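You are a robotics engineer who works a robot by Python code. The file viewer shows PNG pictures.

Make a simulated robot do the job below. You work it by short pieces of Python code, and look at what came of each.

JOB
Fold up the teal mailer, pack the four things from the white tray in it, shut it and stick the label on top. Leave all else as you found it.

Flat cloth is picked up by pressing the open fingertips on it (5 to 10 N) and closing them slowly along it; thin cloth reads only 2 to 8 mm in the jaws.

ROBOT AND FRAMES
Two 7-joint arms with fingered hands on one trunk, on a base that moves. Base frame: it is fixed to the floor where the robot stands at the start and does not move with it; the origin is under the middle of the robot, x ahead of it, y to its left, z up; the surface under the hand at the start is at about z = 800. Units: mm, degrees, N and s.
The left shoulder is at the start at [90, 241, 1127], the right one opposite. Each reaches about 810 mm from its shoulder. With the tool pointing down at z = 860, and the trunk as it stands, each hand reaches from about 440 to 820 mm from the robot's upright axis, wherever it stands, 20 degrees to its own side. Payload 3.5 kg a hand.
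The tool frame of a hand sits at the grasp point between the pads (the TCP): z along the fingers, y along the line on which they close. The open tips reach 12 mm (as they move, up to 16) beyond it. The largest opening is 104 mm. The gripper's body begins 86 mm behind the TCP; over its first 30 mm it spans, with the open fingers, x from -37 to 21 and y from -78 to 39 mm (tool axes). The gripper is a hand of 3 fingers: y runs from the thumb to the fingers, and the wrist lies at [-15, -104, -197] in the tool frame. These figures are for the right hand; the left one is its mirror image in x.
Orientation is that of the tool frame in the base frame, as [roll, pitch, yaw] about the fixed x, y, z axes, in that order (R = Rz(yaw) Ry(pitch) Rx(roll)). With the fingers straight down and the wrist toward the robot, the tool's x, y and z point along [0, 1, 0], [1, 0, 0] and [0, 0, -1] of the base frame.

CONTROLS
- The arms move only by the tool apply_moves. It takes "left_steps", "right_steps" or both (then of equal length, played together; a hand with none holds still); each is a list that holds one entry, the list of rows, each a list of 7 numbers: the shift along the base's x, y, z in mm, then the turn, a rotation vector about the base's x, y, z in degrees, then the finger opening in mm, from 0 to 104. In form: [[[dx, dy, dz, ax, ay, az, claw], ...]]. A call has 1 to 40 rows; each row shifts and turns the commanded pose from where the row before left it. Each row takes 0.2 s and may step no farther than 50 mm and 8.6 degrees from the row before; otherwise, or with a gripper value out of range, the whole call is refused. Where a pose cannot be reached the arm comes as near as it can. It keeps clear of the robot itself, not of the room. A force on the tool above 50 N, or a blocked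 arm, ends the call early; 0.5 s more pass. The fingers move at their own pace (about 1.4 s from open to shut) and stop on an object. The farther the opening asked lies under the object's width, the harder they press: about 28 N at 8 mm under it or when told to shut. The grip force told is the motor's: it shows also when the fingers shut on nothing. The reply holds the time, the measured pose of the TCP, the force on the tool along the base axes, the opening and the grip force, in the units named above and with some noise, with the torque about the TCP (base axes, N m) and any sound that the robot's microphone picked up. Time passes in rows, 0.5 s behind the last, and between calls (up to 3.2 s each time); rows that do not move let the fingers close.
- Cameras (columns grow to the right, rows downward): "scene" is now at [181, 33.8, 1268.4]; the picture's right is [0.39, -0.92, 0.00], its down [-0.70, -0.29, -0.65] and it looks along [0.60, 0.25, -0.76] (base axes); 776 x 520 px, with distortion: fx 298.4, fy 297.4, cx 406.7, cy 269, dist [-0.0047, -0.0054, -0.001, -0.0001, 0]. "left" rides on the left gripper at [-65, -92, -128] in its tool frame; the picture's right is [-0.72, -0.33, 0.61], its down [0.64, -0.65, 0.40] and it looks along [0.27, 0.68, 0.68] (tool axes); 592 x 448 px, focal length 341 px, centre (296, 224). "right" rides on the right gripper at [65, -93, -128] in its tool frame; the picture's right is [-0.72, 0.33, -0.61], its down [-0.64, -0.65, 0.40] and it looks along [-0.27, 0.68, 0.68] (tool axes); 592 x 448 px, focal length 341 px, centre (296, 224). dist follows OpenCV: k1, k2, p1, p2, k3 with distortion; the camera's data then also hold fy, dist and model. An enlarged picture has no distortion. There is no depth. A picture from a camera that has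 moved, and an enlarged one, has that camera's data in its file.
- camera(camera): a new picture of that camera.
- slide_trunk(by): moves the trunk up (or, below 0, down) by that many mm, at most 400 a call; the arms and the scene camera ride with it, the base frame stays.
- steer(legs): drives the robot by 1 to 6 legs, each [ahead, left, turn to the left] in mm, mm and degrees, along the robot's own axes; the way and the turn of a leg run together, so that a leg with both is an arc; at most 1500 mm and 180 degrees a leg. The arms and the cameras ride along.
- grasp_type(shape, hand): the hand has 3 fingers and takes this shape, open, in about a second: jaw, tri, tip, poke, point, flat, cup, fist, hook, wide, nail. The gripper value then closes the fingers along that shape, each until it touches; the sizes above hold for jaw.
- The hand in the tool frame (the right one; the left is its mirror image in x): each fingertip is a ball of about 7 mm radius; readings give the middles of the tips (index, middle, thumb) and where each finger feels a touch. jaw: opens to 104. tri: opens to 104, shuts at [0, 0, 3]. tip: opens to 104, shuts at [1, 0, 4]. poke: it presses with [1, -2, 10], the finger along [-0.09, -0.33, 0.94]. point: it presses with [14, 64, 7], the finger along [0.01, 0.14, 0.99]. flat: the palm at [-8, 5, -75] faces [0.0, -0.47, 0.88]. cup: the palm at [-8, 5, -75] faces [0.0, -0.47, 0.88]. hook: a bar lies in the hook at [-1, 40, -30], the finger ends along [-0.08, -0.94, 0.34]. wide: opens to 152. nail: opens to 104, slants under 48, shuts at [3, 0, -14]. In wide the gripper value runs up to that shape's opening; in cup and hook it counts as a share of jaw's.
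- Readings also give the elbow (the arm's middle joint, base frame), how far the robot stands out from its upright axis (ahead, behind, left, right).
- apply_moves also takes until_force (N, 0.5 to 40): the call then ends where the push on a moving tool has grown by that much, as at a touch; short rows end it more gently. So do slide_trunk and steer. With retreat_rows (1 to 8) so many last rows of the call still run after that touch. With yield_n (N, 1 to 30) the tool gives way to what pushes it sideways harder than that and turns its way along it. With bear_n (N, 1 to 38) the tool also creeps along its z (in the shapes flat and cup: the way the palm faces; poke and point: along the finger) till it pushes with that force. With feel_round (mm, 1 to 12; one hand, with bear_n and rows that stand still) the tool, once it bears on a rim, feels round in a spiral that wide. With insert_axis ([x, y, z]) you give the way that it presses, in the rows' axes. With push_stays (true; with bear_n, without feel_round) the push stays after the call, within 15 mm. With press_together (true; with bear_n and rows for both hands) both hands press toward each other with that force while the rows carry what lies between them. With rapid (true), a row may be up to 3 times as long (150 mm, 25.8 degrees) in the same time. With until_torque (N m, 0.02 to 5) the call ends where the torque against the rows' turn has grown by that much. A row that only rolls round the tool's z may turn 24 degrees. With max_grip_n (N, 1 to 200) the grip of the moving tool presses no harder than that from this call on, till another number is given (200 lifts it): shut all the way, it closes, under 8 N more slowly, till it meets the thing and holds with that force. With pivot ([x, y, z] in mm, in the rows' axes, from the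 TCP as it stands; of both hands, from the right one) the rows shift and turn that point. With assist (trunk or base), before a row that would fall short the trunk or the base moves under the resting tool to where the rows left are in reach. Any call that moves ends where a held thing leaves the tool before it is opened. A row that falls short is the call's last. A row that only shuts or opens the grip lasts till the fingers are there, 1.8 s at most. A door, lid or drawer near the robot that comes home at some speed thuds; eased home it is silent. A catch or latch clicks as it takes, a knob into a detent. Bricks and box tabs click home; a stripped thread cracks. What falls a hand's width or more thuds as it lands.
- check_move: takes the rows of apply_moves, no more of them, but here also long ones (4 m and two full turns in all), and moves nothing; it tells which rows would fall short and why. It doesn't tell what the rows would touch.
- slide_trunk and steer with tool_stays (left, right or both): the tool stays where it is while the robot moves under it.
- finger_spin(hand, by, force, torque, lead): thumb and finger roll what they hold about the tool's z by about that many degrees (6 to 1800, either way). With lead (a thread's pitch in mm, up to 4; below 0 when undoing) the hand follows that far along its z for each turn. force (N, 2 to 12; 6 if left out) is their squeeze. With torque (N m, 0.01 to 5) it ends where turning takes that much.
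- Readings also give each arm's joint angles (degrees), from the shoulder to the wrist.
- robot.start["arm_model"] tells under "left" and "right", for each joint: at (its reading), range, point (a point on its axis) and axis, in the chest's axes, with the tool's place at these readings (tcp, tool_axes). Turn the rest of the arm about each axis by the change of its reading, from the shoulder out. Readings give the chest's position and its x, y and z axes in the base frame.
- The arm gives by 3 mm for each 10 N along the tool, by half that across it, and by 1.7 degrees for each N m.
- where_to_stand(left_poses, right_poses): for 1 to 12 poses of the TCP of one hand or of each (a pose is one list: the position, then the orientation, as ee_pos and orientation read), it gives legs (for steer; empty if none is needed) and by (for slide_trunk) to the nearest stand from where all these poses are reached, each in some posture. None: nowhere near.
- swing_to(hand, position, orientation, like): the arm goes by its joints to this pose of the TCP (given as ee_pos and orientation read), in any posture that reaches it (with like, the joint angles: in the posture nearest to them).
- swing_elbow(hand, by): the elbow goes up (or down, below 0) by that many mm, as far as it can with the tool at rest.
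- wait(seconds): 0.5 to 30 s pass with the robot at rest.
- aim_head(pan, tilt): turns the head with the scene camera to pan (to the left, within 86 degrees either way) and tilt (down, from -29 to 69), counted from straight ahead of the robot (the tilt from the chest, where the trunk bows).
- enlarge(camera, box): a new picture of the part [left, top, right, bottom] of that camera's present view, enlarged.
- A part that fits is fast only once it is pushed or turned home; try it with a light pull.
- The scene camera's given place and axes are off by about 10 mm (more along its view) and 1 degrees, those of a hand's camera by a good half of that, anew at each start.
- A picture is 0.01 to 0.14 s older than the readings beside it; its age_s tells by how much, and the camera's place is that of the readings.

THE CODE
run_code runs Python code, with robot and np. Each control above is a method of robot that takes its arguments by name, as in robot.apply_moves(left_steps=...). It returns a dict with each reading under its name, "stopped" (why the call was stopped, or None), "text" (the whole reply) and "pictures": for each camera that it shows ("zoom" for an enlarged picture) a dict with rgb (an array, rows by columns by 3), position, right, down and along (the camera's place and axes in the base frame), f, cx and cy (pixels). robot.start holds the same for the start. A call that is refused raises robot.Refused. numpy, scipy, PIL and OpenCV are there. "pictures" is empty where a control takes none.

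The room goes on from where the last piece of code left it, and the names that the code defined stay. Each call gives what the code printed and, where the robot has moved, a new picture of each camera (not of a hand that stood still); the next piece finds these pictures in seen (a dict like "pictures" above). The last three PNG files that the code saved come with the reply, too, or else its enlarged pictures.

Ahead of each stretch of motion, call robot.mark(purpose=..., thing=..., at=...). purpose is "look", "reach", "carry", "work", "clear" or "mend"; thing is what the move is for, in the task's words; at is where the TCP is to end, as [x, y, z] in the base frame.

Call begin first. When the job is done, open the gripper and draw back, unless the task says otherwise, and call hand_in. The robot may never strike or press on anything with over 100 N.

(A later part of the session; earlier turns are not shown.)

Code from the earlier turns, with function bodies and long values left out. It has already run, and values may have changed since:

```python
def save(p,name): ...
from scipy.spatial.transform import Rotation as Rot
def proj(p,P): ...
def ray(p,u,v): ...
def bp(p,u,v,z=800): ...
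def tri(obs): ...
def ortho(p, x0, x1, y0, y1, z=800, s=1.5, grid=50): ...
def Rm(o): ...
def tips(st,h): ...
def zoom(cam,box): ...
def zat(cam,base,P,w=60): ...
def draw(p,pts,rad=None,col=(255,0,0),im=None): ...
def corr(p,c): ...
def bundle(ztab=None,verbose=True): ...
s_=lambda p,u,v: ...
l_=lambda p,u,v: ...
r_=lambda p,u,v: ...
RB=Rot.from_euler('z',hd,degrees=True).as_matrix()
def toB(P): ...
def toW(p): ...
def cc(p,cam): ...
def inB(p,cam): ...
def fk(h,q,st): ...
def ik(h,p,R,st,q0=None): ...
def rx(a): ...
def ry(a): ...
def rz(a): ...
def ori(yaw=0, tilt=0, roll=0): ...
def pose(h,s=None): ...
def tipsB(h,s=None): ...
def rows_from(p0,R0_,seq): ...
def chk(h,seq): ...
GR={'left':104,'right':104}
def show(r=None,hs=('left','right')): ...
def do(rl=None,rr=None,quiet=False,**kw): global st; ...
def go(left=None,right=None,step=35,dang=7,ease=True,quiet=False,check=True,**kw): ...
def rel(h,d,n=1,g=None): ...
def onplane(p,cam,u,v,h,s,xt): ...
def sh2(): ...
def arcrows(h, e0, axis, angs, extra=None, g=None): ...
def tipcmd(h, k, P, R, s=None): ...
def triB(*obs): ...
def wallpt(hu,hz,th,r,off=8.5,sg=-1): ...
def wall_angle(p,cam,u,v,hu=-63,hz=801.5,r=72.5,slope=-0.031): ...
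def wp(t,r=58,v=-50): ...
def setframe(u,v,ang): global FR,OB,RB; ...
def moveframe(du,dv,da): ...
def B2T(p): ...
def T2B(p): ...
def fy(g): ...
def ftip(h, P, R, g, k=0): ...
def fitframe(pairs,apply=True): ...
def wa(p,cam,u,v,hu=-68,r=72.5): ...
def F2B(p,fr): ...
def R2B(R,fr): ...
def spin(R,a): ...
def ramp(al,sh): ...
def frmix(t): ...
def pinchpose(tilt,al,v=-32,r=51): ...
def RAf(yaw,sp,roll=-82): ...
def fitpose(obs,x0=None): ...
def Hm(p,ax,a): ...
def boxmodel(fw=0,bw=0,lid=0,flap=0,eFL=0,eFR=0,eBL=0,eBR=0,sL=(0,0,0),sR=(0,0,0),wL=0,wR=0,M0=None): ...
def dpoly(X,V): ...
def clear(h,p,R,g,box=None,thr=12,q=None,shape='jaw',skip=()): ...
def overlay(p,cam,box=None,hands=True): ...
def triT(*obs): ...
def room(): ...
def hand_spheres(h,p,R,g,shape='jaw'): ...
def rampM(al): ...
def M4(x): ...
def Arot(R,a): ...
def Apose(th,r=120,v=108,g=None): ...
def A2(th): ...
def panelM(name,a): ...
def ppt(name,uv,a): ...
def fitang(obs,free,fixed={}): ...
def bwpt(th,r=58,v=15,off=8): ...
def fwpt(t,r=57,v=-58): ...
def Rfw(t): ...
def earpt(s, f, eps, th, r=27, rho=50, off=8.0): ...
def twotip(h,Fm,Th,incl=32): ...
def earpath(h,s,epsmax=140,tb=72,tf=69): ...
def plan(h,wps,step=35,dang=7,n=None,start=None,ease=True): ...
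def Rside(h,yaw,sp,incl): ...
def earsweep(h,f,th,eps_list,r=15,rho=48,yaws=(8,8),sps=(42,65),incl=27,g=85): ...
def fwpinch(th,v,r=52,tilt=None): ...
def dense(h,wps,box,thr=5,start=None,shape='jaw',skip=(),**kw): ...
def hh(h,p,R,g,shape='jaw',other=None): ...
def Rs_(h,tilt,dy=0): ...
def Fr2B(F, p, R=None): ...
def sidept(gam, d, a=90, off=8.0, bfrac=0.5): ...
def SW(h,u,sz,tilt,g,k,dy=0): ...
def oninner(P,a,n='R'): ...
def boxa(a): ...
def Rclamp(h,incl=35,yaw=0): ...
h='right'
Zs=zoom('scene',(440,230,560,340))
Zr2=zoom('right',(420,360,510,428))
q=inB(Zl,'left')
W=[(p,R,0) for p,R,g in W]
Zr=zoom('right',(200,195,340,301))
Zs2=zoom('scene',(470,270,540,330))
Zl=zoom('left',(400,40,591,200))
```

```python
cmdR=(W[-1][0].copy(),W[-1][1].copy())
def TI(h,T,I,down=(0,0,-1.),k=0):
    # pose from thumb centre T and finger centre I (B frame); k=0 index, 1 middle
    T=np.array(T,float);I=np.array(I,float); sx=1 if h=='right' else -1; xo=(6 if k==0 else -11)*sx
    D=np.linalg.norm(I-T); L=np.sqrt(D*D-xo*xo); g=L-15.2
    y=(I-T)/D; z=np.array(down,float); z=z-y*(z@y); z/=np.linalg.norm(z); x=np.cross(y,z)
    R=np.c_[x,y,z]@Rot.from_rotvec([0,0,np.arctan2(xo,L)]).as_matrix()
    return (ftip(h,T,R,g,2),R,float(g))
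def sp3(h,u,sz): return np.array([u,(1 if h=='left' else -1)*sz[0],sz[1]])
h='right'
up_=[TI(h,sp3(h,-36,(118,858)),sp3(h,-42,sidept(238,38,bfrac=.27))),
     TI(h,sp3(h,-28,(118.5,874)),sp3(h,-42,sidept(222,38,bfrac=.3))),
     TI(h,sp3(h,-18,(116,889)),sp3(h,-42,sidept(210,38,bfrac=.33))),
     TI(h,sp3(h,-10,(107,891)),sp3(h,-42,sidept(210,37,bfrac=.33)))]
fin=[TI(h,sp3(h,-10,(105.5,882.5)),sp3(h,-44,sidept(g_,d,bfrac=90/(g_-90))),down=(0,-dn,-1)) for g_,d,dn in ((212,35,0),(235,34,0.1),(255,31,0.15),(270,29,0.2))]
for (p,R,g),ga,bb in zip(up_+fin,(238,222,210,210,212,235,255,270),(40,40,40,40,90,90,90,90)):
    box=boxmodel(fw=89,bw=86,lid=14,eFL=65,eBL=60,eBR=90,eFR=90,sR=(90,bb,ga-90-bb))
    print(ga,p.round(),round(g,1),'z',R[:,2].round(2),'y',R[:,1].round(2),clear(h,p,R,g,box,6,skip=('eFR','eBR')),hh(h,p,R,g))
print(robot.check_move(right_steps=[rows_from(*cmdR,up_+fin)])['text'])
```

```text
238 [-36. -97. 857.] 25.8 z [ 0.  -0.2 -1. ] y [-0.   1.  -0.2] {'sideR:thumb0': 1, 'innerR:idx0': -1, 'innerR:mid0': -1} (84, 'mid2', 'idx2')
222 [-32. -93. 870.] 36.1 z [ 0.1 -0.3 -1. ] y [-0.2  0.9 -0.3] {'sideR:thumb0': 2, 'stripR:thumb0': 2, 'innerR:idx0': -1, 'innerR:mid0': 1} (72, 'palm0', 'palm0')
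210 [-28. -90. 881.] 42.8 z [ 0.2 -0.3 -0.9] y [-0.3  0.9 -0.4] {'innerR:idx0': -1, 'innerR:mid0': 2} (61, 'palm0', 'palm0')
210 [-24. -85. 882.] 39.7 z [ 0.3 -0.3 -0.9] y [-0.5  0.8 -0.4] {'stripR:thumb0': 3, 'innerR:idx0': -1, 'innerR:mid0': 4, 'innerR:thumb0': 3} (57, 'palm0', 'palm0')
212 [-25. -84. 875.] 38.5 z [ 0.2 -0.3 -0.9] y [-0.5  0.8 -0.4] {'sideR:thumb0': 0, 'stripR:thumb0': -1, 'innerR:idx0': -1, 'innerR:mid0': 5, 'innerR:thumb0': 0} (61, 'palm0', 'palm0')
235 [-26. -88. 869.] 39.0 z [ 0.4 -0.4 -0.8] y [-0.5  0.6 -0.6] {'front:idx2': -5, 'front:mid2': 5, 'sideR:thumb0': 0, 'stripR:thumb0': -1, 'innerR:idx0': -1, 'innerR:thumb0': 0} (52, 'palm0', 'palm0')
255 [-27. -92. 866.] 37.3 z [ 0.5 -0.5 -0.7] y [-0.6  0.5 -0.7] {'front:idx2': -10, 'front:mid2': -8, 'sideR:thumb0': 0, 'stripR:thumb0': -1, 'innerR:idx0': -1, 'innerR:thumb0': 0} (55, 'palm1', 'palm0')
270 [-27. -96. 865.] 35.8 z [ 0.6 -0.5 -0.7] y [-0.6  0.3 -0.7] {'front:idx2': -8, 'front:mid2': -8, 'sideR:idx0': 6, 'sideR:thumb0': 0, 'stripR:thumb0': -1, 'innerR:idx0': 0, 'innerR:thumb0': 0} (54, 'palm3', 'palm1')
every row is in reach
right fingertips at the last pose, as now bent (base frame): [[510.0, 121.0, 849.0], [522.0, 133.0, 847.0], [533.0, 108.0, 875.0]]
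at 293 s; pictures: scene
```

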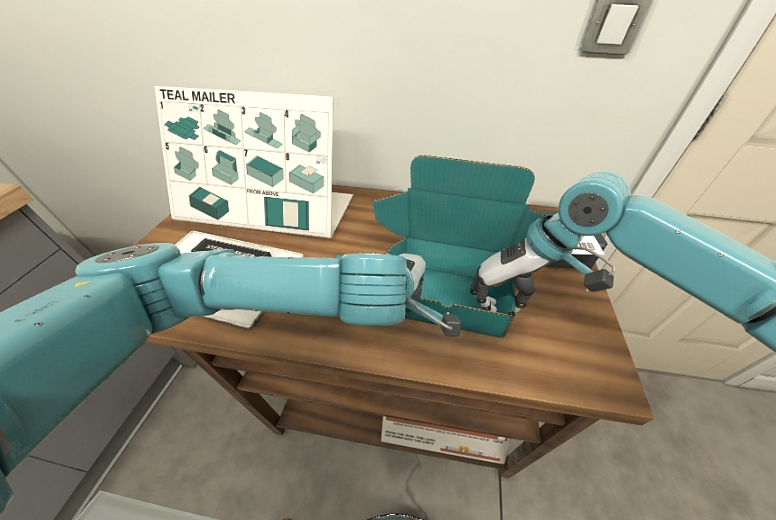

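```python
uT,uI=30,-15
up_=[TI(h,sp3(h,-36,(118,858)),sp3(h,-42,sidept(238,38,bfrac=.27))),
     TI(h,sp3(h,-27,(118.5,873)),sp3(h,-41,sidept(221,38,bfrac=.3))),
     TI(h,sp3(h,-8,(117,888)),sp3(h,-34,sidept(206,37,bfrac=.35))),
     TI(h,sp3(h,18,(109,893)),sp3(h,-20,sidept(204,33,bfrac=.35))),
     TI(h,sp3(h,uT,(107,891)),sp3(h,uI,sidept(206,30,bfrac=.35)))]
fin=[TI(h,sp3(h,uT,(105.5,882.5)),sp3(h,uI,sidept(g_,d,bfrac=90/(g_-90))),down=(0,-dn,-1)) for g_,d,dn in ((210,28,0),(235,27,0.05),(255,25,0.1),(270,24,0.15))]
for (p,R,g),ga,bb in zip(up_+fin,(238,221,206,204,206,210,235,255,270),(40,40,40,40,40,90,90,90,90)):
    box=boxmodel(fw=89,bw=88,lid=14,eFL=65,eBL=60,eBR=90,eFR=90,sR=(90,bb,ga-90-bb))
    print(ga,p.round(),round(g,1),'z',R[:,2].round(2).tolist(),clear(h,p,R,g,box,8,skip=('eFR','eBR')),hh(h,p,R,g))
print(robot.check_move(right_steps=[rows_from(*cmdR,up_+fin)])['text'])
```

```text
238 [-36. -97. 857.] 25.8 z [0.02, -0.16, -0.99] {'sideR:thumb0': 1, 'stripR:thumb1': 6, 'innerR:idx0': -1, 'innerR:mid0': -1} (84, 'mid2', 'idx2')
221 [-31. -93. 869.] 35.9 z [0.07, -0.23, -0.97] {'sideR:thumb0': 2, 'stripR:thumb0': 2, 'innerR:idx0': -1, 'innerR:mid0': 1, 'innerR:thumb0': 7} (74, 'mid2', 'idx2')
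206 [-19. -90. 882.] 43.0 z [0.14, -0.27, -0.95] {'flap:palm3': -2, 'sideR:thumb0': 7, 'stripR:thumb0': 7, 'innerR:idx0': -1, 'innerR:mid0': 2, 'innerR:thumb0': 7} (68, 'mid2', 'idx2')
204 [  0. -87. 886.] 41.7 z [0.24, -0.24, -0.94] {'flap:palm3': -20, 'stripR:thumb0': 6, 'innerR:idx0': -1, 'innerR:mid0': 4, 'innerR:thumb0': 6} (71, 'mid2', 'idx2')
206 [  9. -88. 885.] 43.1 z [0.24, -0.18, -0.95] {'flap:palm3': -30, 'sideR:thumb0': 8, 'stripR:thumb0': 3, 'innerR:idx0': -1, 'innerR:mid0': 5, 'innerR:thumb0': 3} (76, 'mid2', 'idx2')
210 [  9. -87. 878.] 41.4 z [0.21, -0.15, -0.97] {'lid:palm2': 2, 'flap:palm3': -35, 'sideR:thumb0': 0, 'stripR:thumb0': -1, 'innerR:idx0': -1, 'innerR:mid0': 6, 'innerR:thumb0': 0} (76, 'mid2', 'idx2')
235 [  8. -90. 872.] 42.0 z [0.36, -0.26, -0.9] {'flap:palm3': -30, 'sideR:thumb0': 0, 'stripR:thumb0': -1, 'innerR:idx0': -1, 'innerR:thumb0': 0} (73, 'palm0', 'idx3')
255 [  8. -93. 870.] 41.2 z [0.45, -0.29, -0.85] {'flap:palm4': -16, 'sideR:thumb0': 0, 'stripR:thumb0': -1, 'innerR:idx0': 0, 'innerR:thumb0': 0} (74, 'palm0', 'idx3')
270 [  7. -96. 868.] 40.7 z [0.5, -0.3, -0.81] {'flap:palm4': -8, 'sideR:idx0': 6, 'sideR:thumb0': 0, 'stripR:thumb0': -1, 'innerR:idx0': 0, 'innerR:thumb0': 0} (78, 'palm0', 'idx3')
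every row is in reach
right fingertips at the last pose, as now bent (base frame): [[541.0, 112.0, 855.0], [551.0, 126.0, 853.0], [568.0, 98.0, 875.0]]
at 293 s; pictures: scene
```

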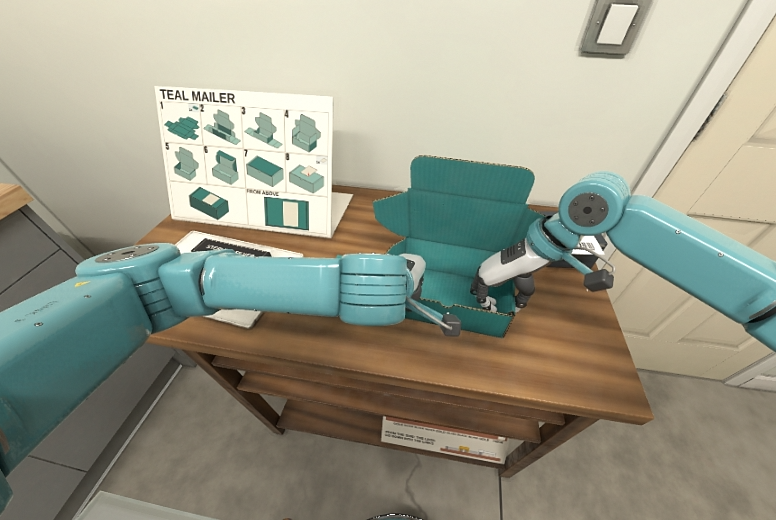

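```python
def minclear(h,p,R,g,box):
    c=clear(h,p,R,g,box,40,skip=('eFR','eBR','eFL','eBL','table'))
    S=hand_spheres(h,p,R,g); n='R' if h=='right' else 'L'
    v=[(val,k) for k,val in c.items() if not (k.split(':')[0] in ('side'+n,'strip'+n,'inner'+n))]
    # links (not tips) against the folded wall
    X=np.array([s[1] for s in S]); r=np.array([s[2] for s in S]); nm=[s[0] for s in S]
    for k in ('side'+n,'strip'+n,'inner'+n):
        d=dpoly(X,box[k])-r-1
        for i,x in enumerate(nm):
            if x[-1]!='0' and x not in('idx1','mid1','thumb1'): v.append((d[i]+3,k+':'+x))
            elif x in('idx1','mid1','thumb1'): v.append((d[i]+8,k+':'+x))
    return min(v)
res=[]
B3={ga:boxmodel(fw=89,bw=88,lid=14,eFL=65,eBL=60,eBR=90,eFR=90,sR=(90,90,ga-180)) for ga in (210,240,270)}
import itertools
for uI,du_ in itertools.product((-42,-34,-26,-18),(22,30,40,50)):
  for d in (20,):
    out=[]
    for ga in (210,240,270):
        best=None
        for a1,a2 in itertools.product((0,0.25,0.5),(-0.3,0,0.3)):
            w=TI(h,sp3(h,uI+du_,(105.5,882.5)),sp3(h,uI,sidept(ga,d+(270-ga)*0.08,bfrac=90/(ga-90))),down=(a1,a2,-1))
            m=minclear(h,*w,B3[ga])
            if best is None or m[0]>best[0][0]: best=(m,a1,a2,w[1][:,2].round(2).tolist(),round(w[2]))
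        out.append(best)
    print(uI,du_,d,[(round(float(o[0][0])),o[0][1],o[1],o[2],o[4]) for o in out],out[-1][3])
```

```text
-42 22 20 [(11, 'flap:palm3', 0.25, -0.3, 23), (0, 'front:idx2', 0, -0.3, 23), (-7, 'front:idx2', 0, 0, 21)] [0.67, -0.34, -0.66]
-42 30 20 [(10, 'front:idx1', 0.5, -0.3, 28), (-2, 'front:idx2', 0.25, -0.3, 28), (-8, 'front:idx2', 0.25, 0, 27)] [0.64, -0.14, -0.75]
-42 40 20 [(9, 'front:idx1', 0, 0.3, 35), (0, 'front:idx2', 0, 0, 35), (-7, 'front:mid2', 0.25, 0, 34)] [0.55, -0.08, -0.83]
-42 50 20 [(11, 'front:idx1', 0, 0.3, 44), (2, 'front:idx2', 0.25, 0, 44), (-6, 'front:mid2', 0.25, 0, 43)] [0.48, -0.05, -0.88]
-34 22 20 [(14, 'innerR:idx1', 0.5, -0.3, 23), (4, 'front:idx2', 0.25, -0.3, 23), (-7, 'front:idx2', 0, -0.3, 21)] [0.48, -0.61, -0.63]
-34 30 20 [(14, 'innerR:idx1', 0.25, 0, 28), (4, 'front:idx2', 0.25, -0.3, 28), (-3, 'front:idx2', 0, -0.3, 27)] [0.47, -0.52, -0.71]
-34 40 20 [(14, 'innerR:idx1', 0, 0.3, 35), (4, 'front:idx2', 0.25, 0, 35), (-2, 'flap:palm4', 0, -0.3, 34)] [0.42, -0.44, -0.79]
-34 50 20 [(13, 'innerR:idx1', 0.25, 0.3, 44), (8, 'flap:palm3', 0.5, 0, 44), (-2, 'front:mid2', 0, 0, 43)] [0.47, -0.1, -0.88]
-26 22 20 [(14, 'innerR:idx1', 0.5, -0.3, 23), (11, 'front:idx2', 0, 0, 23), (1, 'front:idx3', 0, -0.3, 21)] [0.48, -0.61, -0.63]
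-26 30 20 [(14, 'innerR:idx1', 0, 0.3, 28), (10, 'flap:palm3', 0, 0, 28), (3, 'front:idx2', 0, -0.3, 27)] [0.47, -0.52, -0.71]
-26 40 20 [(14, 'innerR:idx1', 0, 0.3, 35), (9, 'front:idx2', 0.5, 0, 35), (5, 'flap:palm4', 0.5, -0.3, 34)] [0.49, -0.28, -0.82]
-26 50 20 [(13, 'innerR:idx1', 0.25, 0.3, 44), (11, 'innerR:idx1', 0, 0.3, 44), (4, 'stripR:idx2', 0.5, 0, 43)] [0.48, -0.01, -0.87]
-18 22 20 [(14, 'innerR:idx1', 0.5, -0.3, 23), (14, 'innerR:idx1', 0, 0, 23), (6, 'front:idx3', 0, -0.3, 21)] [0.48, -0.61, -0.63]
-18 30 20 [(14, 'innerR:idx1', 0, 0.3, 28), (13, 'innerR:idx1', 0.25, 0, 28), (7, 'front:idx2', 0.25, -0.3, 27)] [0.53, -0.41, -0.74]
-18 40 20 [(13, 'innerR:idx1', 0.25, 0.3, 35), (12, 'innerR:idx1', 0.5, 0, 35), (8, 'flap:palm4', 0, 0, 34)] [0.54, -0.15, -0.83]
-18 50 20 [(13, 'innerR:idx1', 0.25, 0.3, 44), (11, 'innerR:idx1', 0, 0.3, 44), (-2, 'flap:palm3', 0.5, 0, 43)] [0.48, -0.01, -0.87]
at 293 s; pictures: none, as the robot has not moved
```

```python
uT,uI=16,-20
up_=[TI(h,sp3(h,-36,(118,858)),sp3(h,-42,sidept(238,38,bfrac=.27))),
     TI(h,sp3(h,-30,(118.5,873)),sp3(h,-41,sidept(221,38,bfrac=.3)),down=(0.08,0.05,-1)),
     TI(h,sp3(h,-14,(117,888)),sp3(h,-35,sidept(206,36,bfrac=.35)),down=(0.2,0.1,-1)),
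     TI(h,sp3(h,7,(109.5,893)),sp3(h,-24,sidept(204,31,bfrac=.35)),down=(0.3,0.15,-1)),
     TI(h,sp3(h,uT,(107,891)),sp3(h,uI,sidept(206,28,bfrac=.35)),down=(0.33,0.15,-1))]
fin=[TI(h,sp3(h,uT,(105.5,882.5)),sp3(h,uI,sidept(g_,d,bfrac=90/(g_-90))),down=dn) for g_,d,dn in ((210,26,(0.35,0.17,-1)),(235,25,(0.35,0.08,-1)),(255,23,(0.28,-0.05,-1)),(270,22,(0.2,-0.15,-1)))]
for (p,R,g),ga,bb in zip(up_+fin,(238,221,206,204,206,210,235,255,270),(40,40,40,40,40,90,90,90,90)):
    box=boxmodel(fw=89,bw=87,lid=14,eFL=65,eBL=60,eBR=90,eFR=90,sR=(90,bb,ga-90-bb))
    print(ga,p.round(),round(g,1),'z',R[:,2].round(2).tolist(),minclear(h,p,R,g,box),hh(h,p,R,g))
print(robot.check_move(right_steps=[rows_from(*cmdR,up_+fin)])['text'])
```

```text
238 [-36. -97. 857.] 25.8 z [0.02, -0.16, -0.99] (np.float64(14.08239439223302), 'sideR:thumb1') (84, 'mid2', 'idx2')
221 [-33. -93. 870.] 35.2 z [0.15, -0.22, -0.96] (15, 'front:idx1') (74, 'mid2', 'idx2')
206 [-23. -91. 882.] 40.1 z [0.33, -0.19, -0.92] (np.float64(15.119034760960503), 'innerR:idx1') (70, 'mid2', 'idx2')
204 [ -8. -89. 887.] 36.1 z [0.47, -0.06, -0.88] (np.float64(13.767783300595584), 'innerR:idx1') (75, 'mid2', 'idx2')
206 [ -2. -89. 886.] 35.0 z [0.45, 0.03, -0.89] (np.float64(13.532715941003968), 'innerR:idx1') (81, 'mid2', 'idx2')
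210 [ -1. -89. 879.] 33.1 z [0.42, 0.09, -0.9] (np.float64(13.502469559302433), 'innerR:idx1') (82, 'mid2', 'idx2')
235 [ -2. -91. 874.] 33.8 z [0.53, -0.05, -0.85] (np.float64(12.278855336732411), 'innerR:idx1') (84, 'mid2', 'idx2')
255 [ -2. -94. 871.] 33.0 z [0.55, -0.18, -0.82] (10, 'front:idx2') (84, 'palm0', 'palm0')
270 [ -2. -96. 870.] 32.5 z [0.56, -0.27, -0.78] (6, 'front:idx2') (80, 'palm0', 'palm0')
every row is in reach
right fingertips at the last pose, as now bent (base frame): [[533.0, 115.0, 855.0], [543.0, 129.0, 854.0], [558.0, 100.0, 877.0]]
at 293 s; pictures: scene
```

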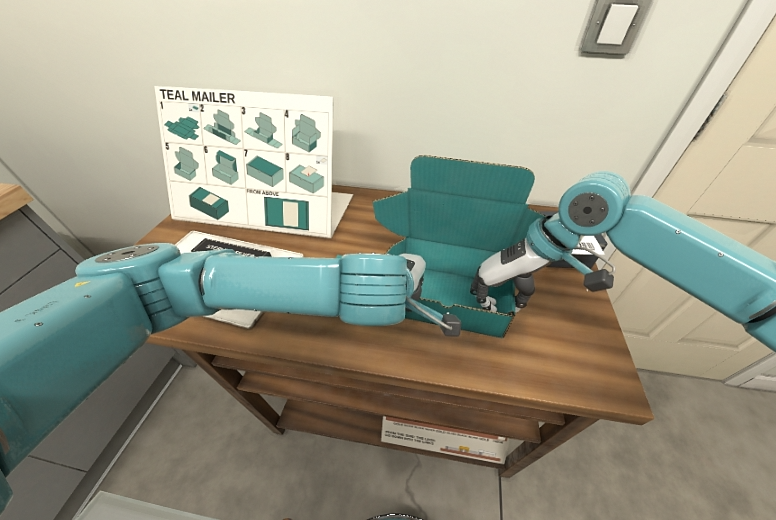

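```python
GR['right']=27; DG=5
first=(np.array([-37.3,-98.5,850.5]),pose('right')[1],27)
Wp=[first]+[(p,R,max(g,27)) for p,R,g in up_]
rows=plan('right',Wp,step=8,dang=4,start=cmdR)
print(len(rows))
robot.mark(purpose="work",thing="right side wall: thumb onto its top, index on the inner wall",at=[float(x) for x in toW(up_[-1][0])])
do(None,rows,max_grip_n=200)
print('want',up_[-1][0])
Zs2=zoom('scene',(450,250,550,335)); save(Zs2,'zs2.png')
```

```text
19
right tcp [ -1.5 -90.3 884.2] z [0.45, 0.03, -0.89] y [-0.64, 0.71, -0.3] F [-0.8  2.6  2.7] w 36.0 g 0.0 tips [[-19.5, -76.8, 870.9], [-9.2, -64.6, 876.9], [16.6, -108.7, 888.9]]
  > left_still pressing with: 18
  > left_touch: [[-5.9, -0.4, 2.1], [9.2, -0.3, 1.9], [0.0, -3.4, 2.1]]
  > right_touch: [[9.0, 26.9, 12.0], -, -]
  > right joints allow a turn about the tool's z of: [180.0, -140.0]
want [ -1.5 -89.1 885.9]
at 297 s; pictures: scene, right, zs2.png
```

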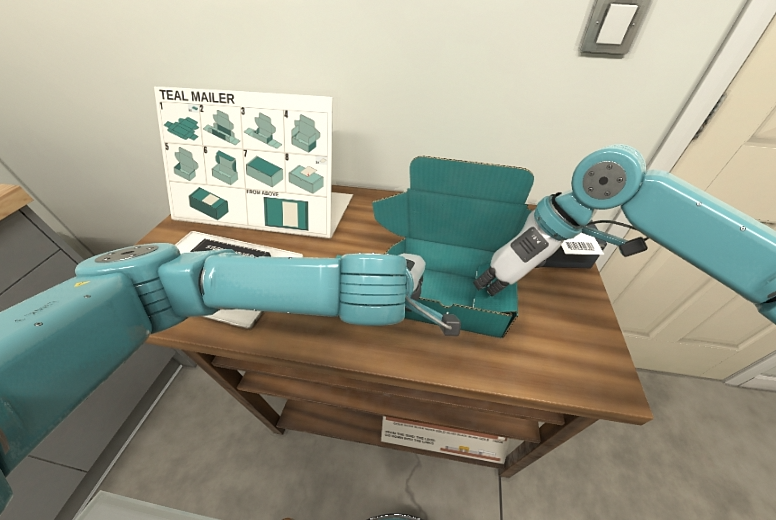

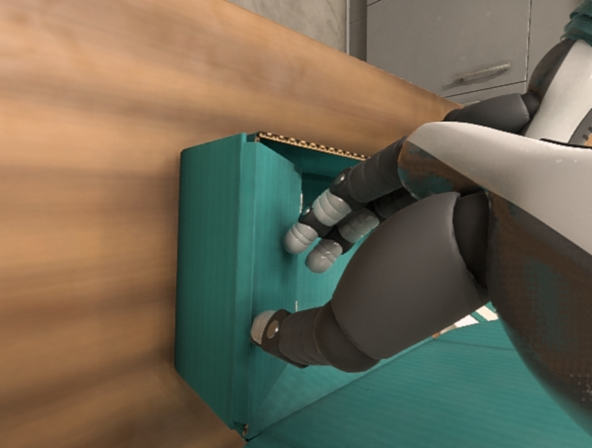

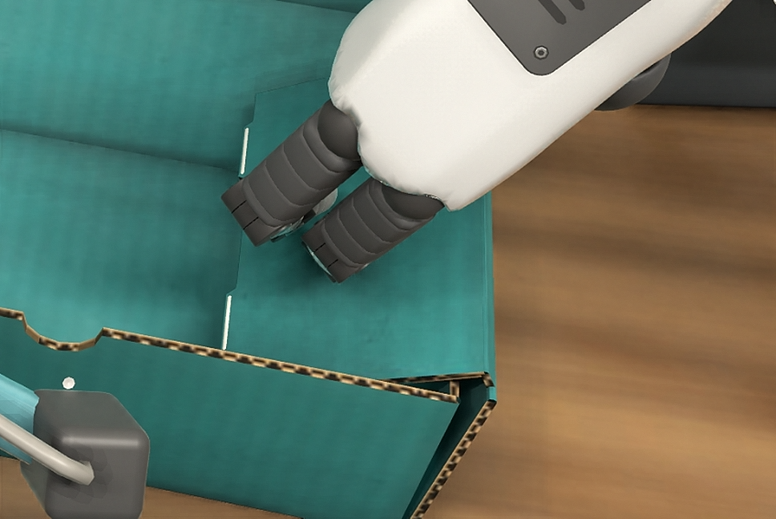

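```python
cmdR=(up_[-1][0].copy(),up_[-1][1].copy())
Pr=seen['right']
Zr=zoom('right',(200,110,340,216)); save(Zr,'zr.png')
Zr2=zoom('right',(190,330,330,436)); save(Zr2,'zr2.png')
```

```text
at 297 s; pictures: zr.png, zr2.png
```

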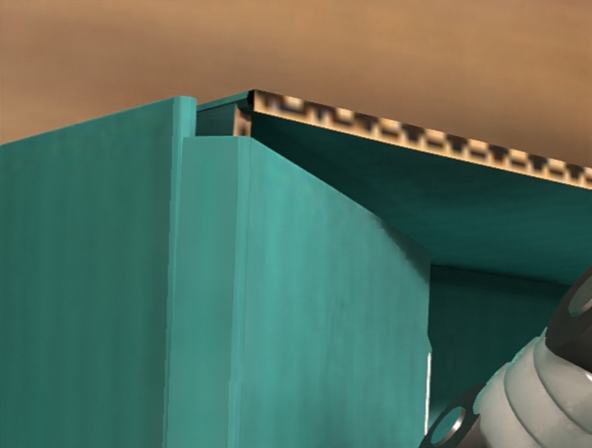

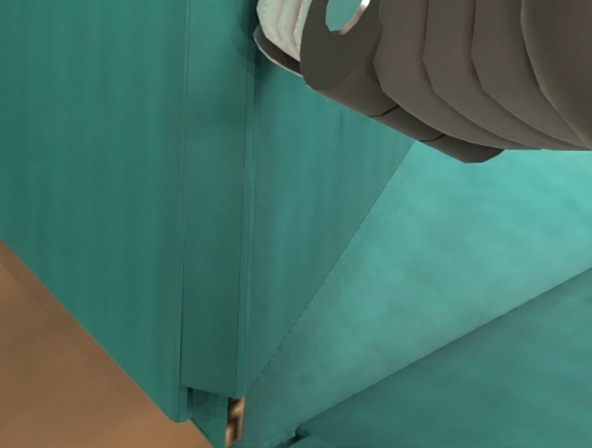

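```python
obs=[('sideR',(-68,-109),r_(Pr,182,150)),('sideR',(68,-109),r_(Pr,176,366)),('base',(-68,-108),s_(Zs2,410,523)),
('front',(-140,-106),s_(Zs2,457,400)),('front',(-140,-12),s_(Zs2,104,331)),('front',(-140,12),s_(Zs2,22,315)),('front',(-140,-106),r_(Zr,252,101)),
('sideR',(-68,-182),r_(Zr,186,97)),('sideR',(-68,-182),s_(Zs2,492,403)),('innerR',(-60.5,-260),r_(Zr,431,250)),('innerR',(-64,-188),r_(Zr,243,137)),('innerR',(-64,-188),s_(Zs2,486,376)),('innerR',(60.5,-260),s_(Zs2,255,94)),
('sideR',(68,-182),r_(Zr2,184,419)),('innerR',(64,-188),r_(Zr2,241,397)),('lid',(140,-98),r_(Zr2,297,431))]
a=fitang(obs,dict(du=0,dv=0,yaw=0,fw=88,sR=85,tR=45,iR=75,bw=83))
for P in tipsB('right'): print(oninner(P,a))
print(ppt('sideR',(16,-182),a),ppt('innerR',(16,-188),a),ppt('innerR',(16,-260),a))
print(triB(r_(Zr,186,97),s_(Zs2,492,403)),triB(r_(Zr,243,137),s_(Zs2,486,376)),triB(r_(Zr,252,101),s_(Zs2,457,400)))
```

```text
{'du': -0.7, 'dv': -2.0, 'yaw': -0.2, 'fw': 88.7, 'sR': 85.1, 'tR': 41.8, 'iR': 81.4, 'bw': 81.6} res [2.1 1.4 5.  1.2 1.3 0.1 0.7 1.3 0.8 1.1 0.4 0.6 0.6 0.7 1.4 1.1]
u -18.6 d 35.8 off 9.8
u -8.3 d 43.6 off 20.9
u 17.7 d -0.7 off 10.6
[  14.9 -116.2  874.5] [  14.9 -113.3  878.8] [ 15.1 -49.9 844.7]
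(array([ -69.4, -116. ,  873.3]), [0.6, 0.6]) (array([ -65.2, -112.8,  879.1]), [0.3, 0.3]) (array([ -70.6, -107. ,  873.1]), [0.6, 0.6])
at 297 s; pictures: none, as the robot has not moved
```

```python
cw=(toW(cmdR[0]),RB@cmdR[1])
moveframe(a['du'],a['dv'],a['yaw'])
cmdR=(toB(cw[0]),RB.T@cw[1])
w1=TI(h,sp3(h,uT,(105.8,891.5)),sp3(h,uI,sidept(207,35.5,off=9,bfrac=.35))+[0,0,1],down=(0.33,0.15,-1))
print(w1[0],w1[2])
rows=plan('right',[w1],step=5,dang=3,start=cmdR)
do(None,rows)
robot.mark(purpose="work",thing="right side wall: press its top down",at=[float(x) for x in toW(w1[0]+[0,0,-8])])
do(None,rel('right',(0,0,-9),6),until_force=12)
Zr=zoom('right',(200,110,340,216)); save(Zr,'zr.png')
Zs2=zoom('scene',(450,250,550,335)); save(Zs2,'zs2.png')
```

```text
frame [-28.  -21.7  -4.3]
[ -1.4 -85.  885.1] 39.70983787000091
right tcp [ -0.4 -88.2 883.4] z [0.47, -0.01, -0.88] y [-0.58, 0.75, -0.32] F [1.  0.3 1.1] w 39.1 g 0.2 tips [[-17.9, -72.1, 869.1], [-6.8, -60.7, 874.9], [17.4, -108.9, 889.6]]
  > left_still pressing with: 18
  > left_touch: [[-6.5, -0.3, 2.2], [10.8, 0.3, 1.4], [-0.3, -2.6, 2.0]]
  > right_touch: [[10.2, 27.8, 11.7], -, -]
  > right joints allow a turn about the tool's z of: [150.0, -150.0]
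right tcp [ -1.6 -86.9 880.3] z [0.48, -0.01, -0.88] y [-0.57, 0.75, -0.33] F [-3.2 -0.1 11.4] w 41.6 g 0.0 tips [[-19.3, -71.0, 865.5], [-7.8, -59.5, 871.7], [16.9, -108.3, 887.8]]
  > left_still pressing with: 18
  > left_touch: [[-6.2, -0.2, 1.7], [9.4, -0.2, 1.6], [-0.1, -3.5, 1.7]]
  > right_touch: [[10.7, 28.6, 12.4], -, [-2.1, -31.1, 10.8]]
  > right joints allow a turn about the tool's z of: [150.0, -160.0]
at 300 s; pictures: scene, right, zr.png, zs2.png
```

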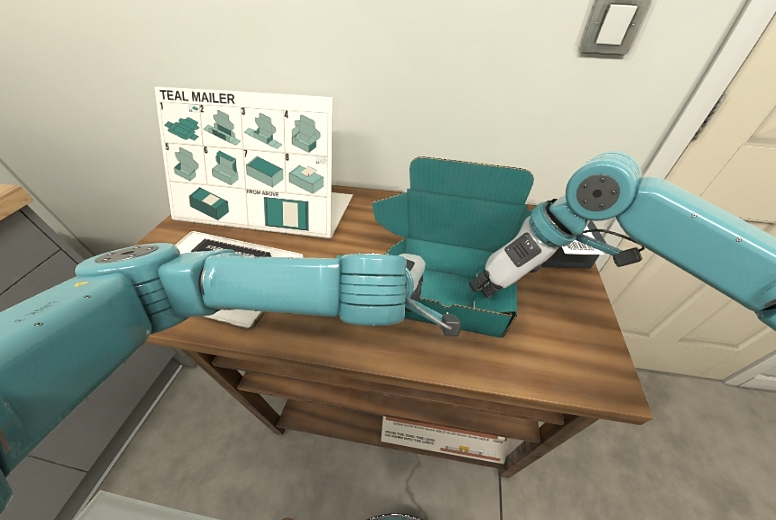

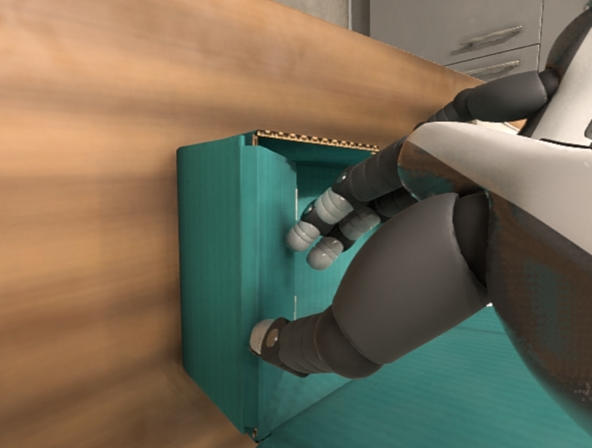

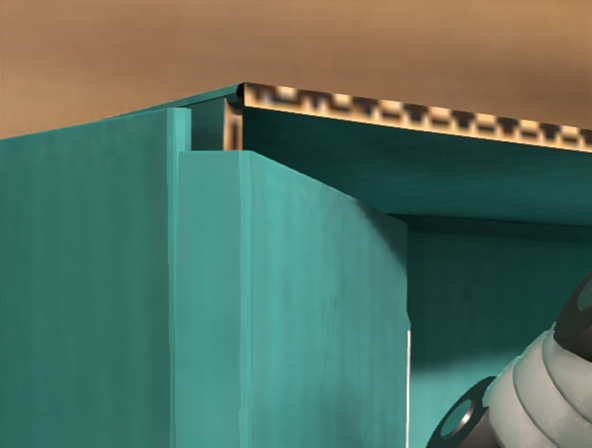

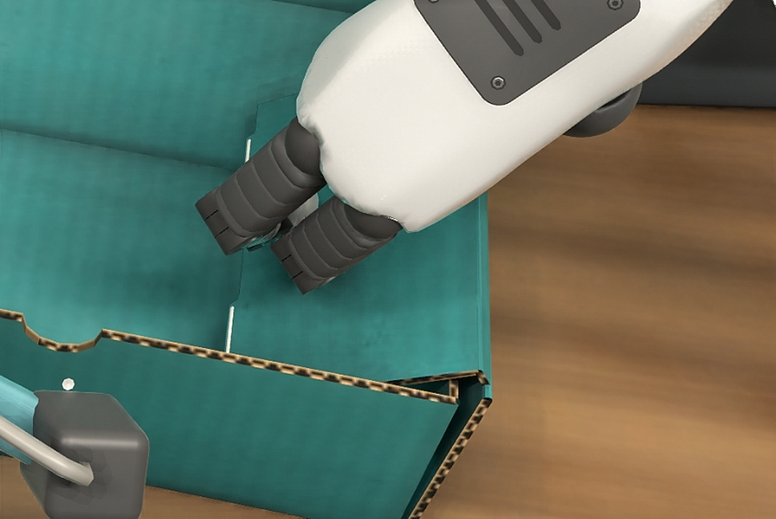

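```python
do(None,rel('right',(0,4.5,-4),4)+rel('right',(0,0,-6),4)+rel('right',(0,0,0),2),until_force=22)
Zr=zoom('right',(200,110,340,216)); save(Zr,'zr.png')
Zs2=zoom('scene',(450,250,550,335)); save(Zs2,'zs2.png')
```

```text
right tcp [ -2.6 -83.4 875.2] z [0.5, -0.02, -0.87] y [-0.57, 0.75, -0.34] F [-4.8 -2.2 18.6] w 41.2 g 4.9 tips [[-19.0, -68.9, 862.8], [-7.7, -57.9, 867.0], [18.2, -104.0, 885.0]]
  > left_mean force: [-0.57, 1.33, 18.01]
  > left_still pressing with: 18
  > left_touch: [[-7.0, 0.3, 1.8], [9.8, 0.1, 2.4], [-0.2, -2.9, 2.5]]
  > right_mean force: [-5.18, -0.87, 19.23]
  > right_touch: [[9.5, 25.1, 11.5], -, [-5.5, -31.8, 9.3]]
  > right joints allow a turn about the tool's z of: [150.0, -150.0]
at 302 s; pictures: scene, right, zr.png, zs2.png
```

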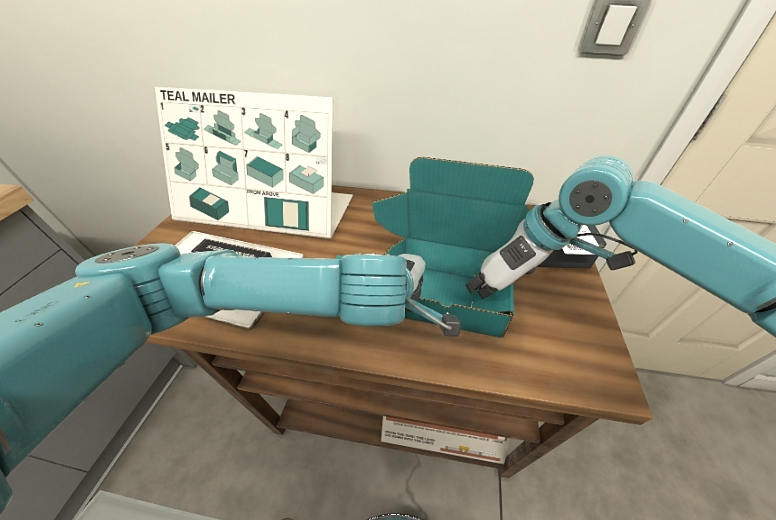

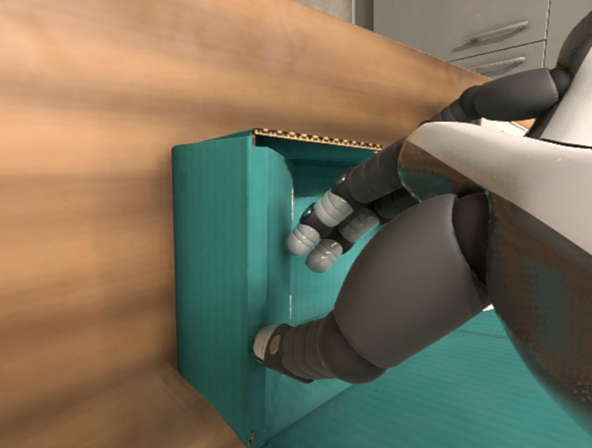

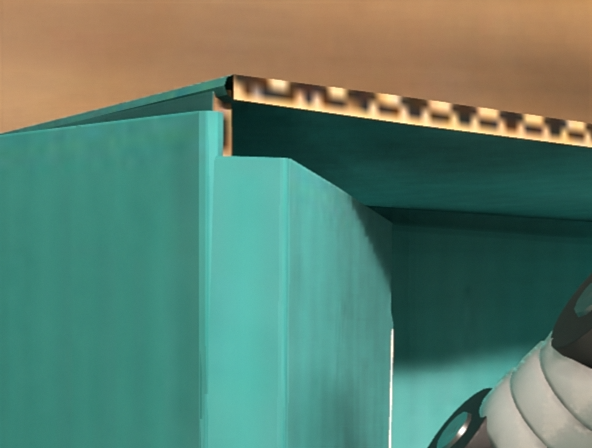

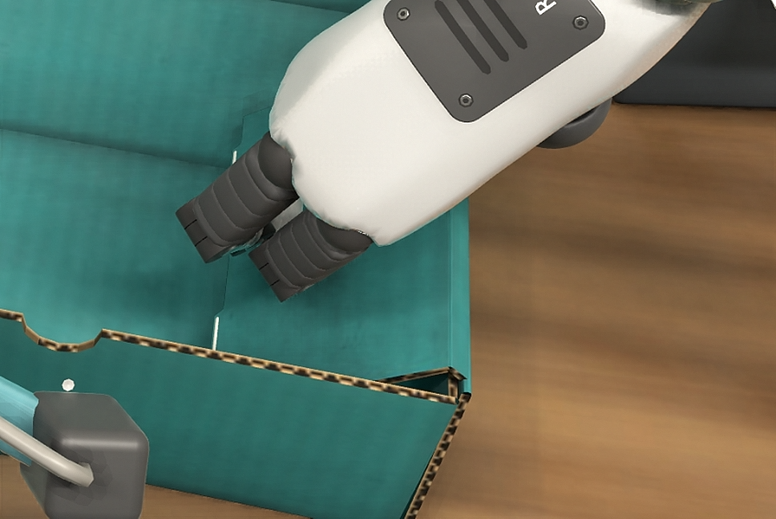

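```python
def swing_about_thumb(h,targets,g,press=0,ref=None):
    # targets: list of (s,z,down); keeps thumb-index distance; returns waypoints (measured-pose based)
    tp=tipsB(h); T=tp[2].copy(); I0=tp[0]; D=np.linalg.norm(T-I0); p0,R0_=pose(h); sgn=1 if h=='left' else -1
    Ra=TI(h,T,I0,down=R0_[:,2])[1]; out=[]
    for s,z,dn in targets:
        du=np.sqrt(max(D*D-(abs(T[1])-s)**2-(T[2]-z)**2,1)); I=np.array([T[0]-du,sgn*s,z])
        Rb=TI(h,T,I,down=dn)[1]; dR=Rb@Ra.T
        out.append((T+dR@(p0-T)+[0,0,-press],dR@R0_,g)); print('index',I.round(1))
    return out
GR['right']=39.7
p0,R0r=pose('right')
Wp=[(p0+[0,0,-5],R0r,39.7)]+swing_about_thumb('right',[(*sidept(235,32,bfrac=.5),(0.4,0.05,-1)),(*sidept(252,28,bfrac=.5),(0.33,-0.05,-1))],39.7,press=5)
box=boxmodel(fw=89,bw=86,lid=14,eFL=65,eBL=60,eBR=90,eFR=90,sR=(90,75,87))
print(minclear(h,Wp[-1][0]+[0,0,5],Wp[-1][1],41,box))
robot.mark(purpose="work",thing="right side wall: press top down and inner wall out",at=[float(x) for x in toW(Wp[-1][0])])
go(right=Wp,step=3,dang=2.5,until_force=22)
Zr=zoom('right',(160,110,360,261)); save(Zr,'zr.png')
Zs2=zoom('scene',(450,250,550,335)); save(Zs2,'zs2.png')
Zl=zoom('left',(400,40,591,200)); save(Zl,'zl.png')
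```

```text
index [-20.6 -77.7 854.9]
index [-22.6 -86.1 851.5]
(4, 'front:idx2')
right tcp [ -4.6 -88.7 865.3] z [0.59, -0.16, -0.79] y [-0.66, 0.48, -0.58] F [-7.2  2.  24.8] w 43.0 g 4.8 tips [[-20.4, -83.0, 848.2], [-13.4, -68.5, 849.5], [20.9, -103.9, 883.3]]
  > left_still pressing with: 18
  > left_touch: [[-5.4, -0.1, 1.6], [10.3, 0.3, 1.8], [-0.6, -2.7, 2.5]]
  > right_touch: [[9.8, 24.4, 11.0], -, [-2.1, -34.3, 8.8]]
  > right joints allow a turn about the tool's z of: [160.0, -100.0]
at 305 s; pictures: scene, right, zr.png, zs2.png, zl.png
```

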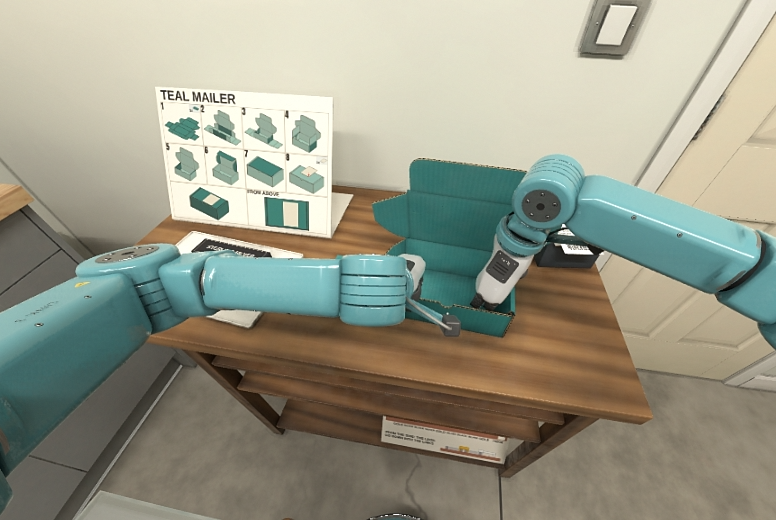

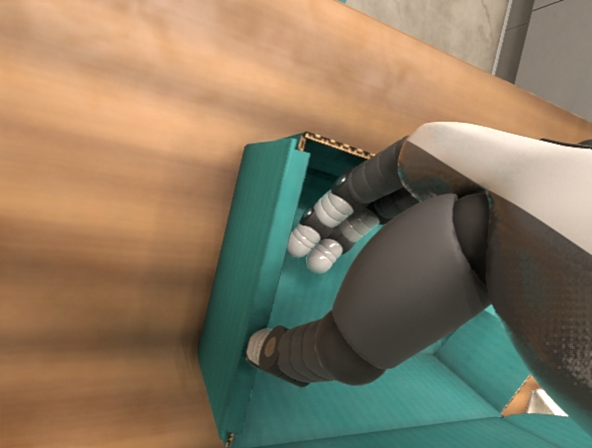

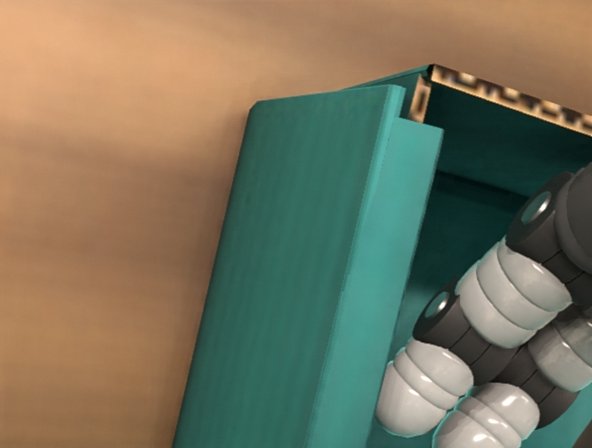

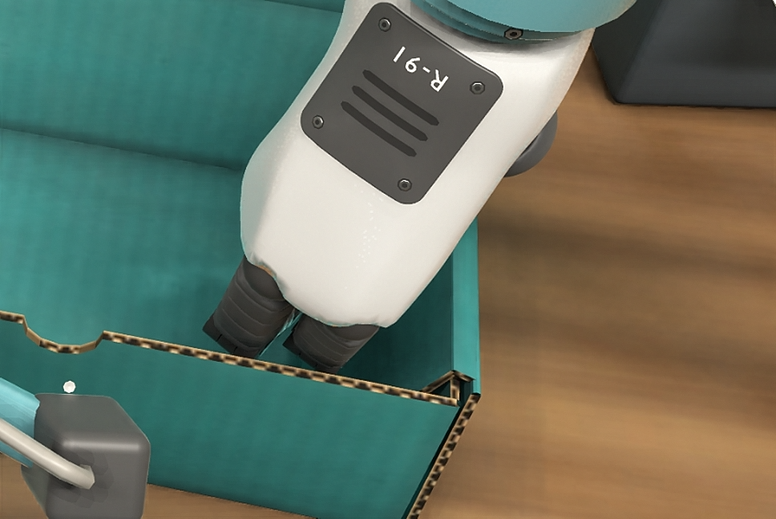

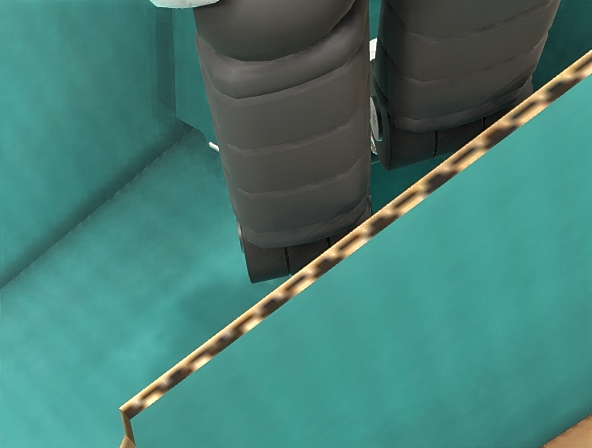

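```python
Wp=swing_about_thumb('right',[(90,848,(0.4,-0.1,-1)),(96.5,847.5,(0.3,-0.15,-1))],39.7,press=1)
Wp=[(p+[0,1.5*(i+1)/2,0],R,g) for i,(p,R,g) in enumerate(Wp)]
print(minclear(h,Wp[-1][0]+[0,0,1],Wp[-1][1],43,box))
go(right=Wp,step=3,dang=2,until_force=20)
Zr=zoom('right',(160,110,360,261)); save(Zr,'zr.png')
Zs2=zoom('scene',(450,250,550,335)); save(Zs2,'zs2.png')
Zl=zoom('left',(400,40,591,200)); save(Zl,'zl.png')
```

```text
index [-23.1 -90.  848. ]
index [-24.2 -96.5 847.5]
(-5, 'front:mid2')
right tcp [ -6.7 -90.6 863.6] z [0.59, -0.2, -0.79] y [-0.74, 0.27, -0.62] F [-2.3 13.3 22.7] w 43.3 g 4.9 tips [[-23.9, -87.9, 846.0], [-19.1, -75.3, 846.4], [20.0, -102.3, 883.4]]
  > left_still pressing with: 18
  > left_touch: [[-5.4, 0.1, 2.7], [9.8, -0.2, 2.2], [-0.2, -2.7, 1.8]]
  > right_touch: [[6.3, 24.6, 11.4], [-7.4, 50.8, -53.1], [2.0, -36.1, 8.6]]
  > right joints allow a turn about the tool's z of: [170.0, -80.0]
at 308 s; pictures: scene, right, zr.png, zs2.png, zl.png
```

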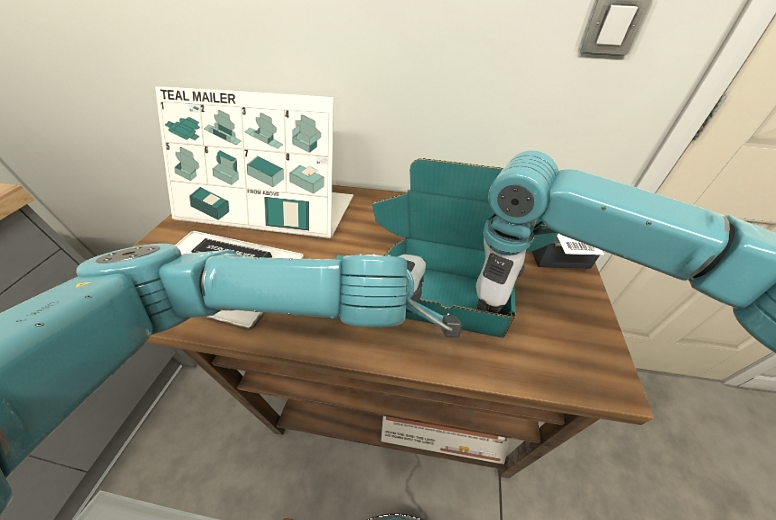

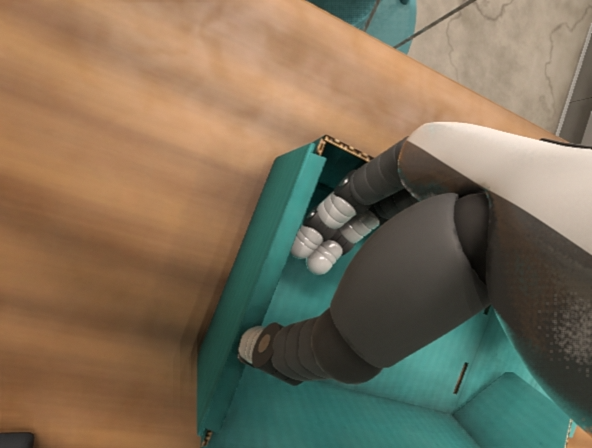

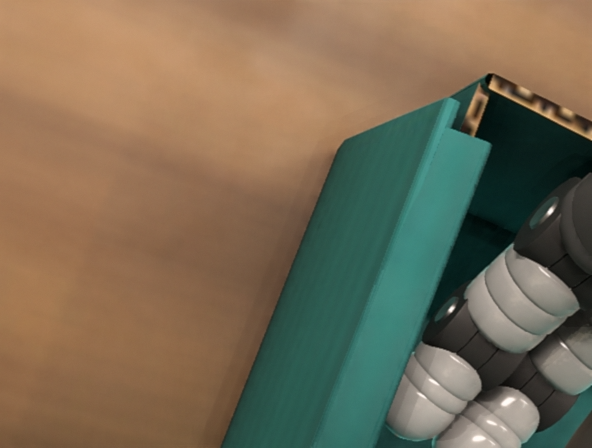

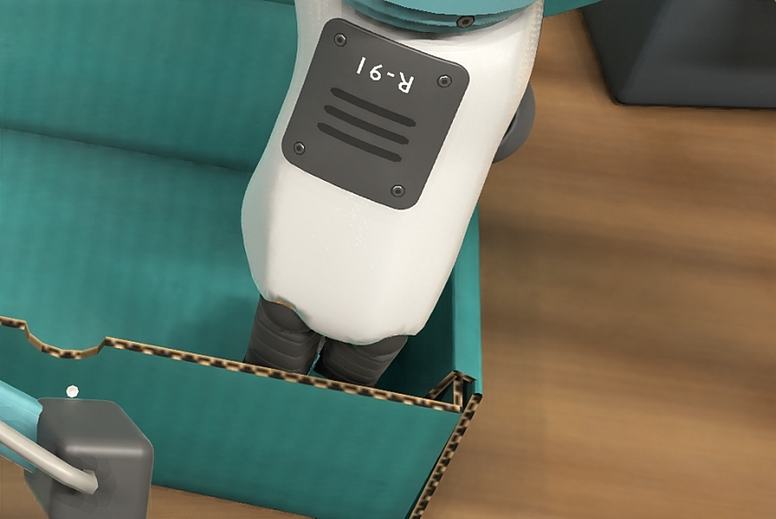

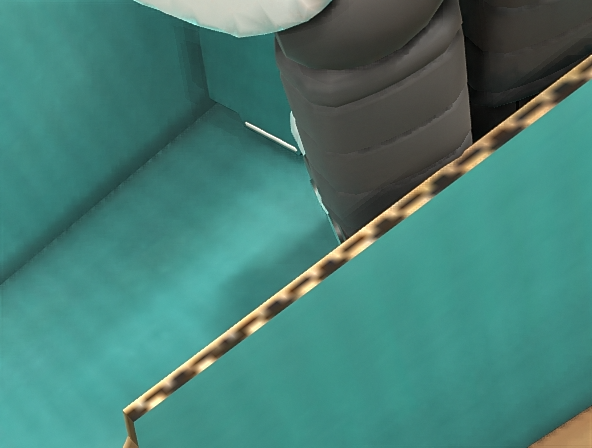

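```python
q=inB(Zl,'left')
for uv in [(246,124),(297,150)]:
    o,d=ray(q,*uv); print([ (o+d*(z-o[2])/d[2]).round(1).tolist() for z in (802,804,806)])
def about(h,C,axis,ang,shift=(0,0,0),g=None):
    p0,R0_=pose(h); dR=Rot.from_rotvec(np.radians(ang)*np.array(axis,float)).as_matrix()
    return (np.array(C)+dR@(p0-C)+np.array(shift,float),dR@R0_,GR[h] if g is None else g)
T=tipsB('right')[2]
Wp=[about('right',T,(1,0,0),-3,(0.5,1,3)),about('right',T,(1,0,0),-12,(1,2.5,5.5))]
print(minclear(h,Wp[-1][0]-[0,0,4],Wp[-1][1],43,box),hh(h,*Wp[-1]))
go(right=Wp,step=2.5,dang=2,until_force=20)
Zr=zoom('right',(160,110,360,261)); save(Zr,'zr.png')
Zs2=zoom('scene',(450,250,550,335)); save(Zs2,'zs2.png')
Zl=zoom('left',(400,40,591,200)); save(Zl,'zl.png')
```

```text
[[50.3, -84.3, 802.0], [47.8, -83.5, 804.0], [45.3, -82.6, 806.0]]
[[29.9, -84.6, 802.0], [27.7, -83.7, 804.0], [25.4, -82.8, 806.0]]
(-4, 'front:idx2') (64, 'palm3', 'palm1')
right tcp [ -5.7 -91.5 860.9] z [0.57, -0.35, -0.74] y [-0.76, 0.14, -0.64] F [ 1.3 16.4 12.5] w 41.5 g 4.7 tips [[-23.3, -92.3, 843.6], [-19.9, -78.7, 840.6], [19.1, -98.7, 879.9]]
  > left_still pressing with: 18
  > left_touch: [[-5.3, -0.3, 2.9], [10.5, -0.1, 2.6], [-0.5, -3.5, 1.3]]
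  > right_touch: [[6.5, 25.5, 11.1], [-7.8, 48.8, -61.4], [5.8, -35.6, 10.2]]
  > right joints allow a turn about the tool's z of: [170.0, -60.0]
at 310 s; pictures: scene, right, zr.png, zs2.png, zl.png
```

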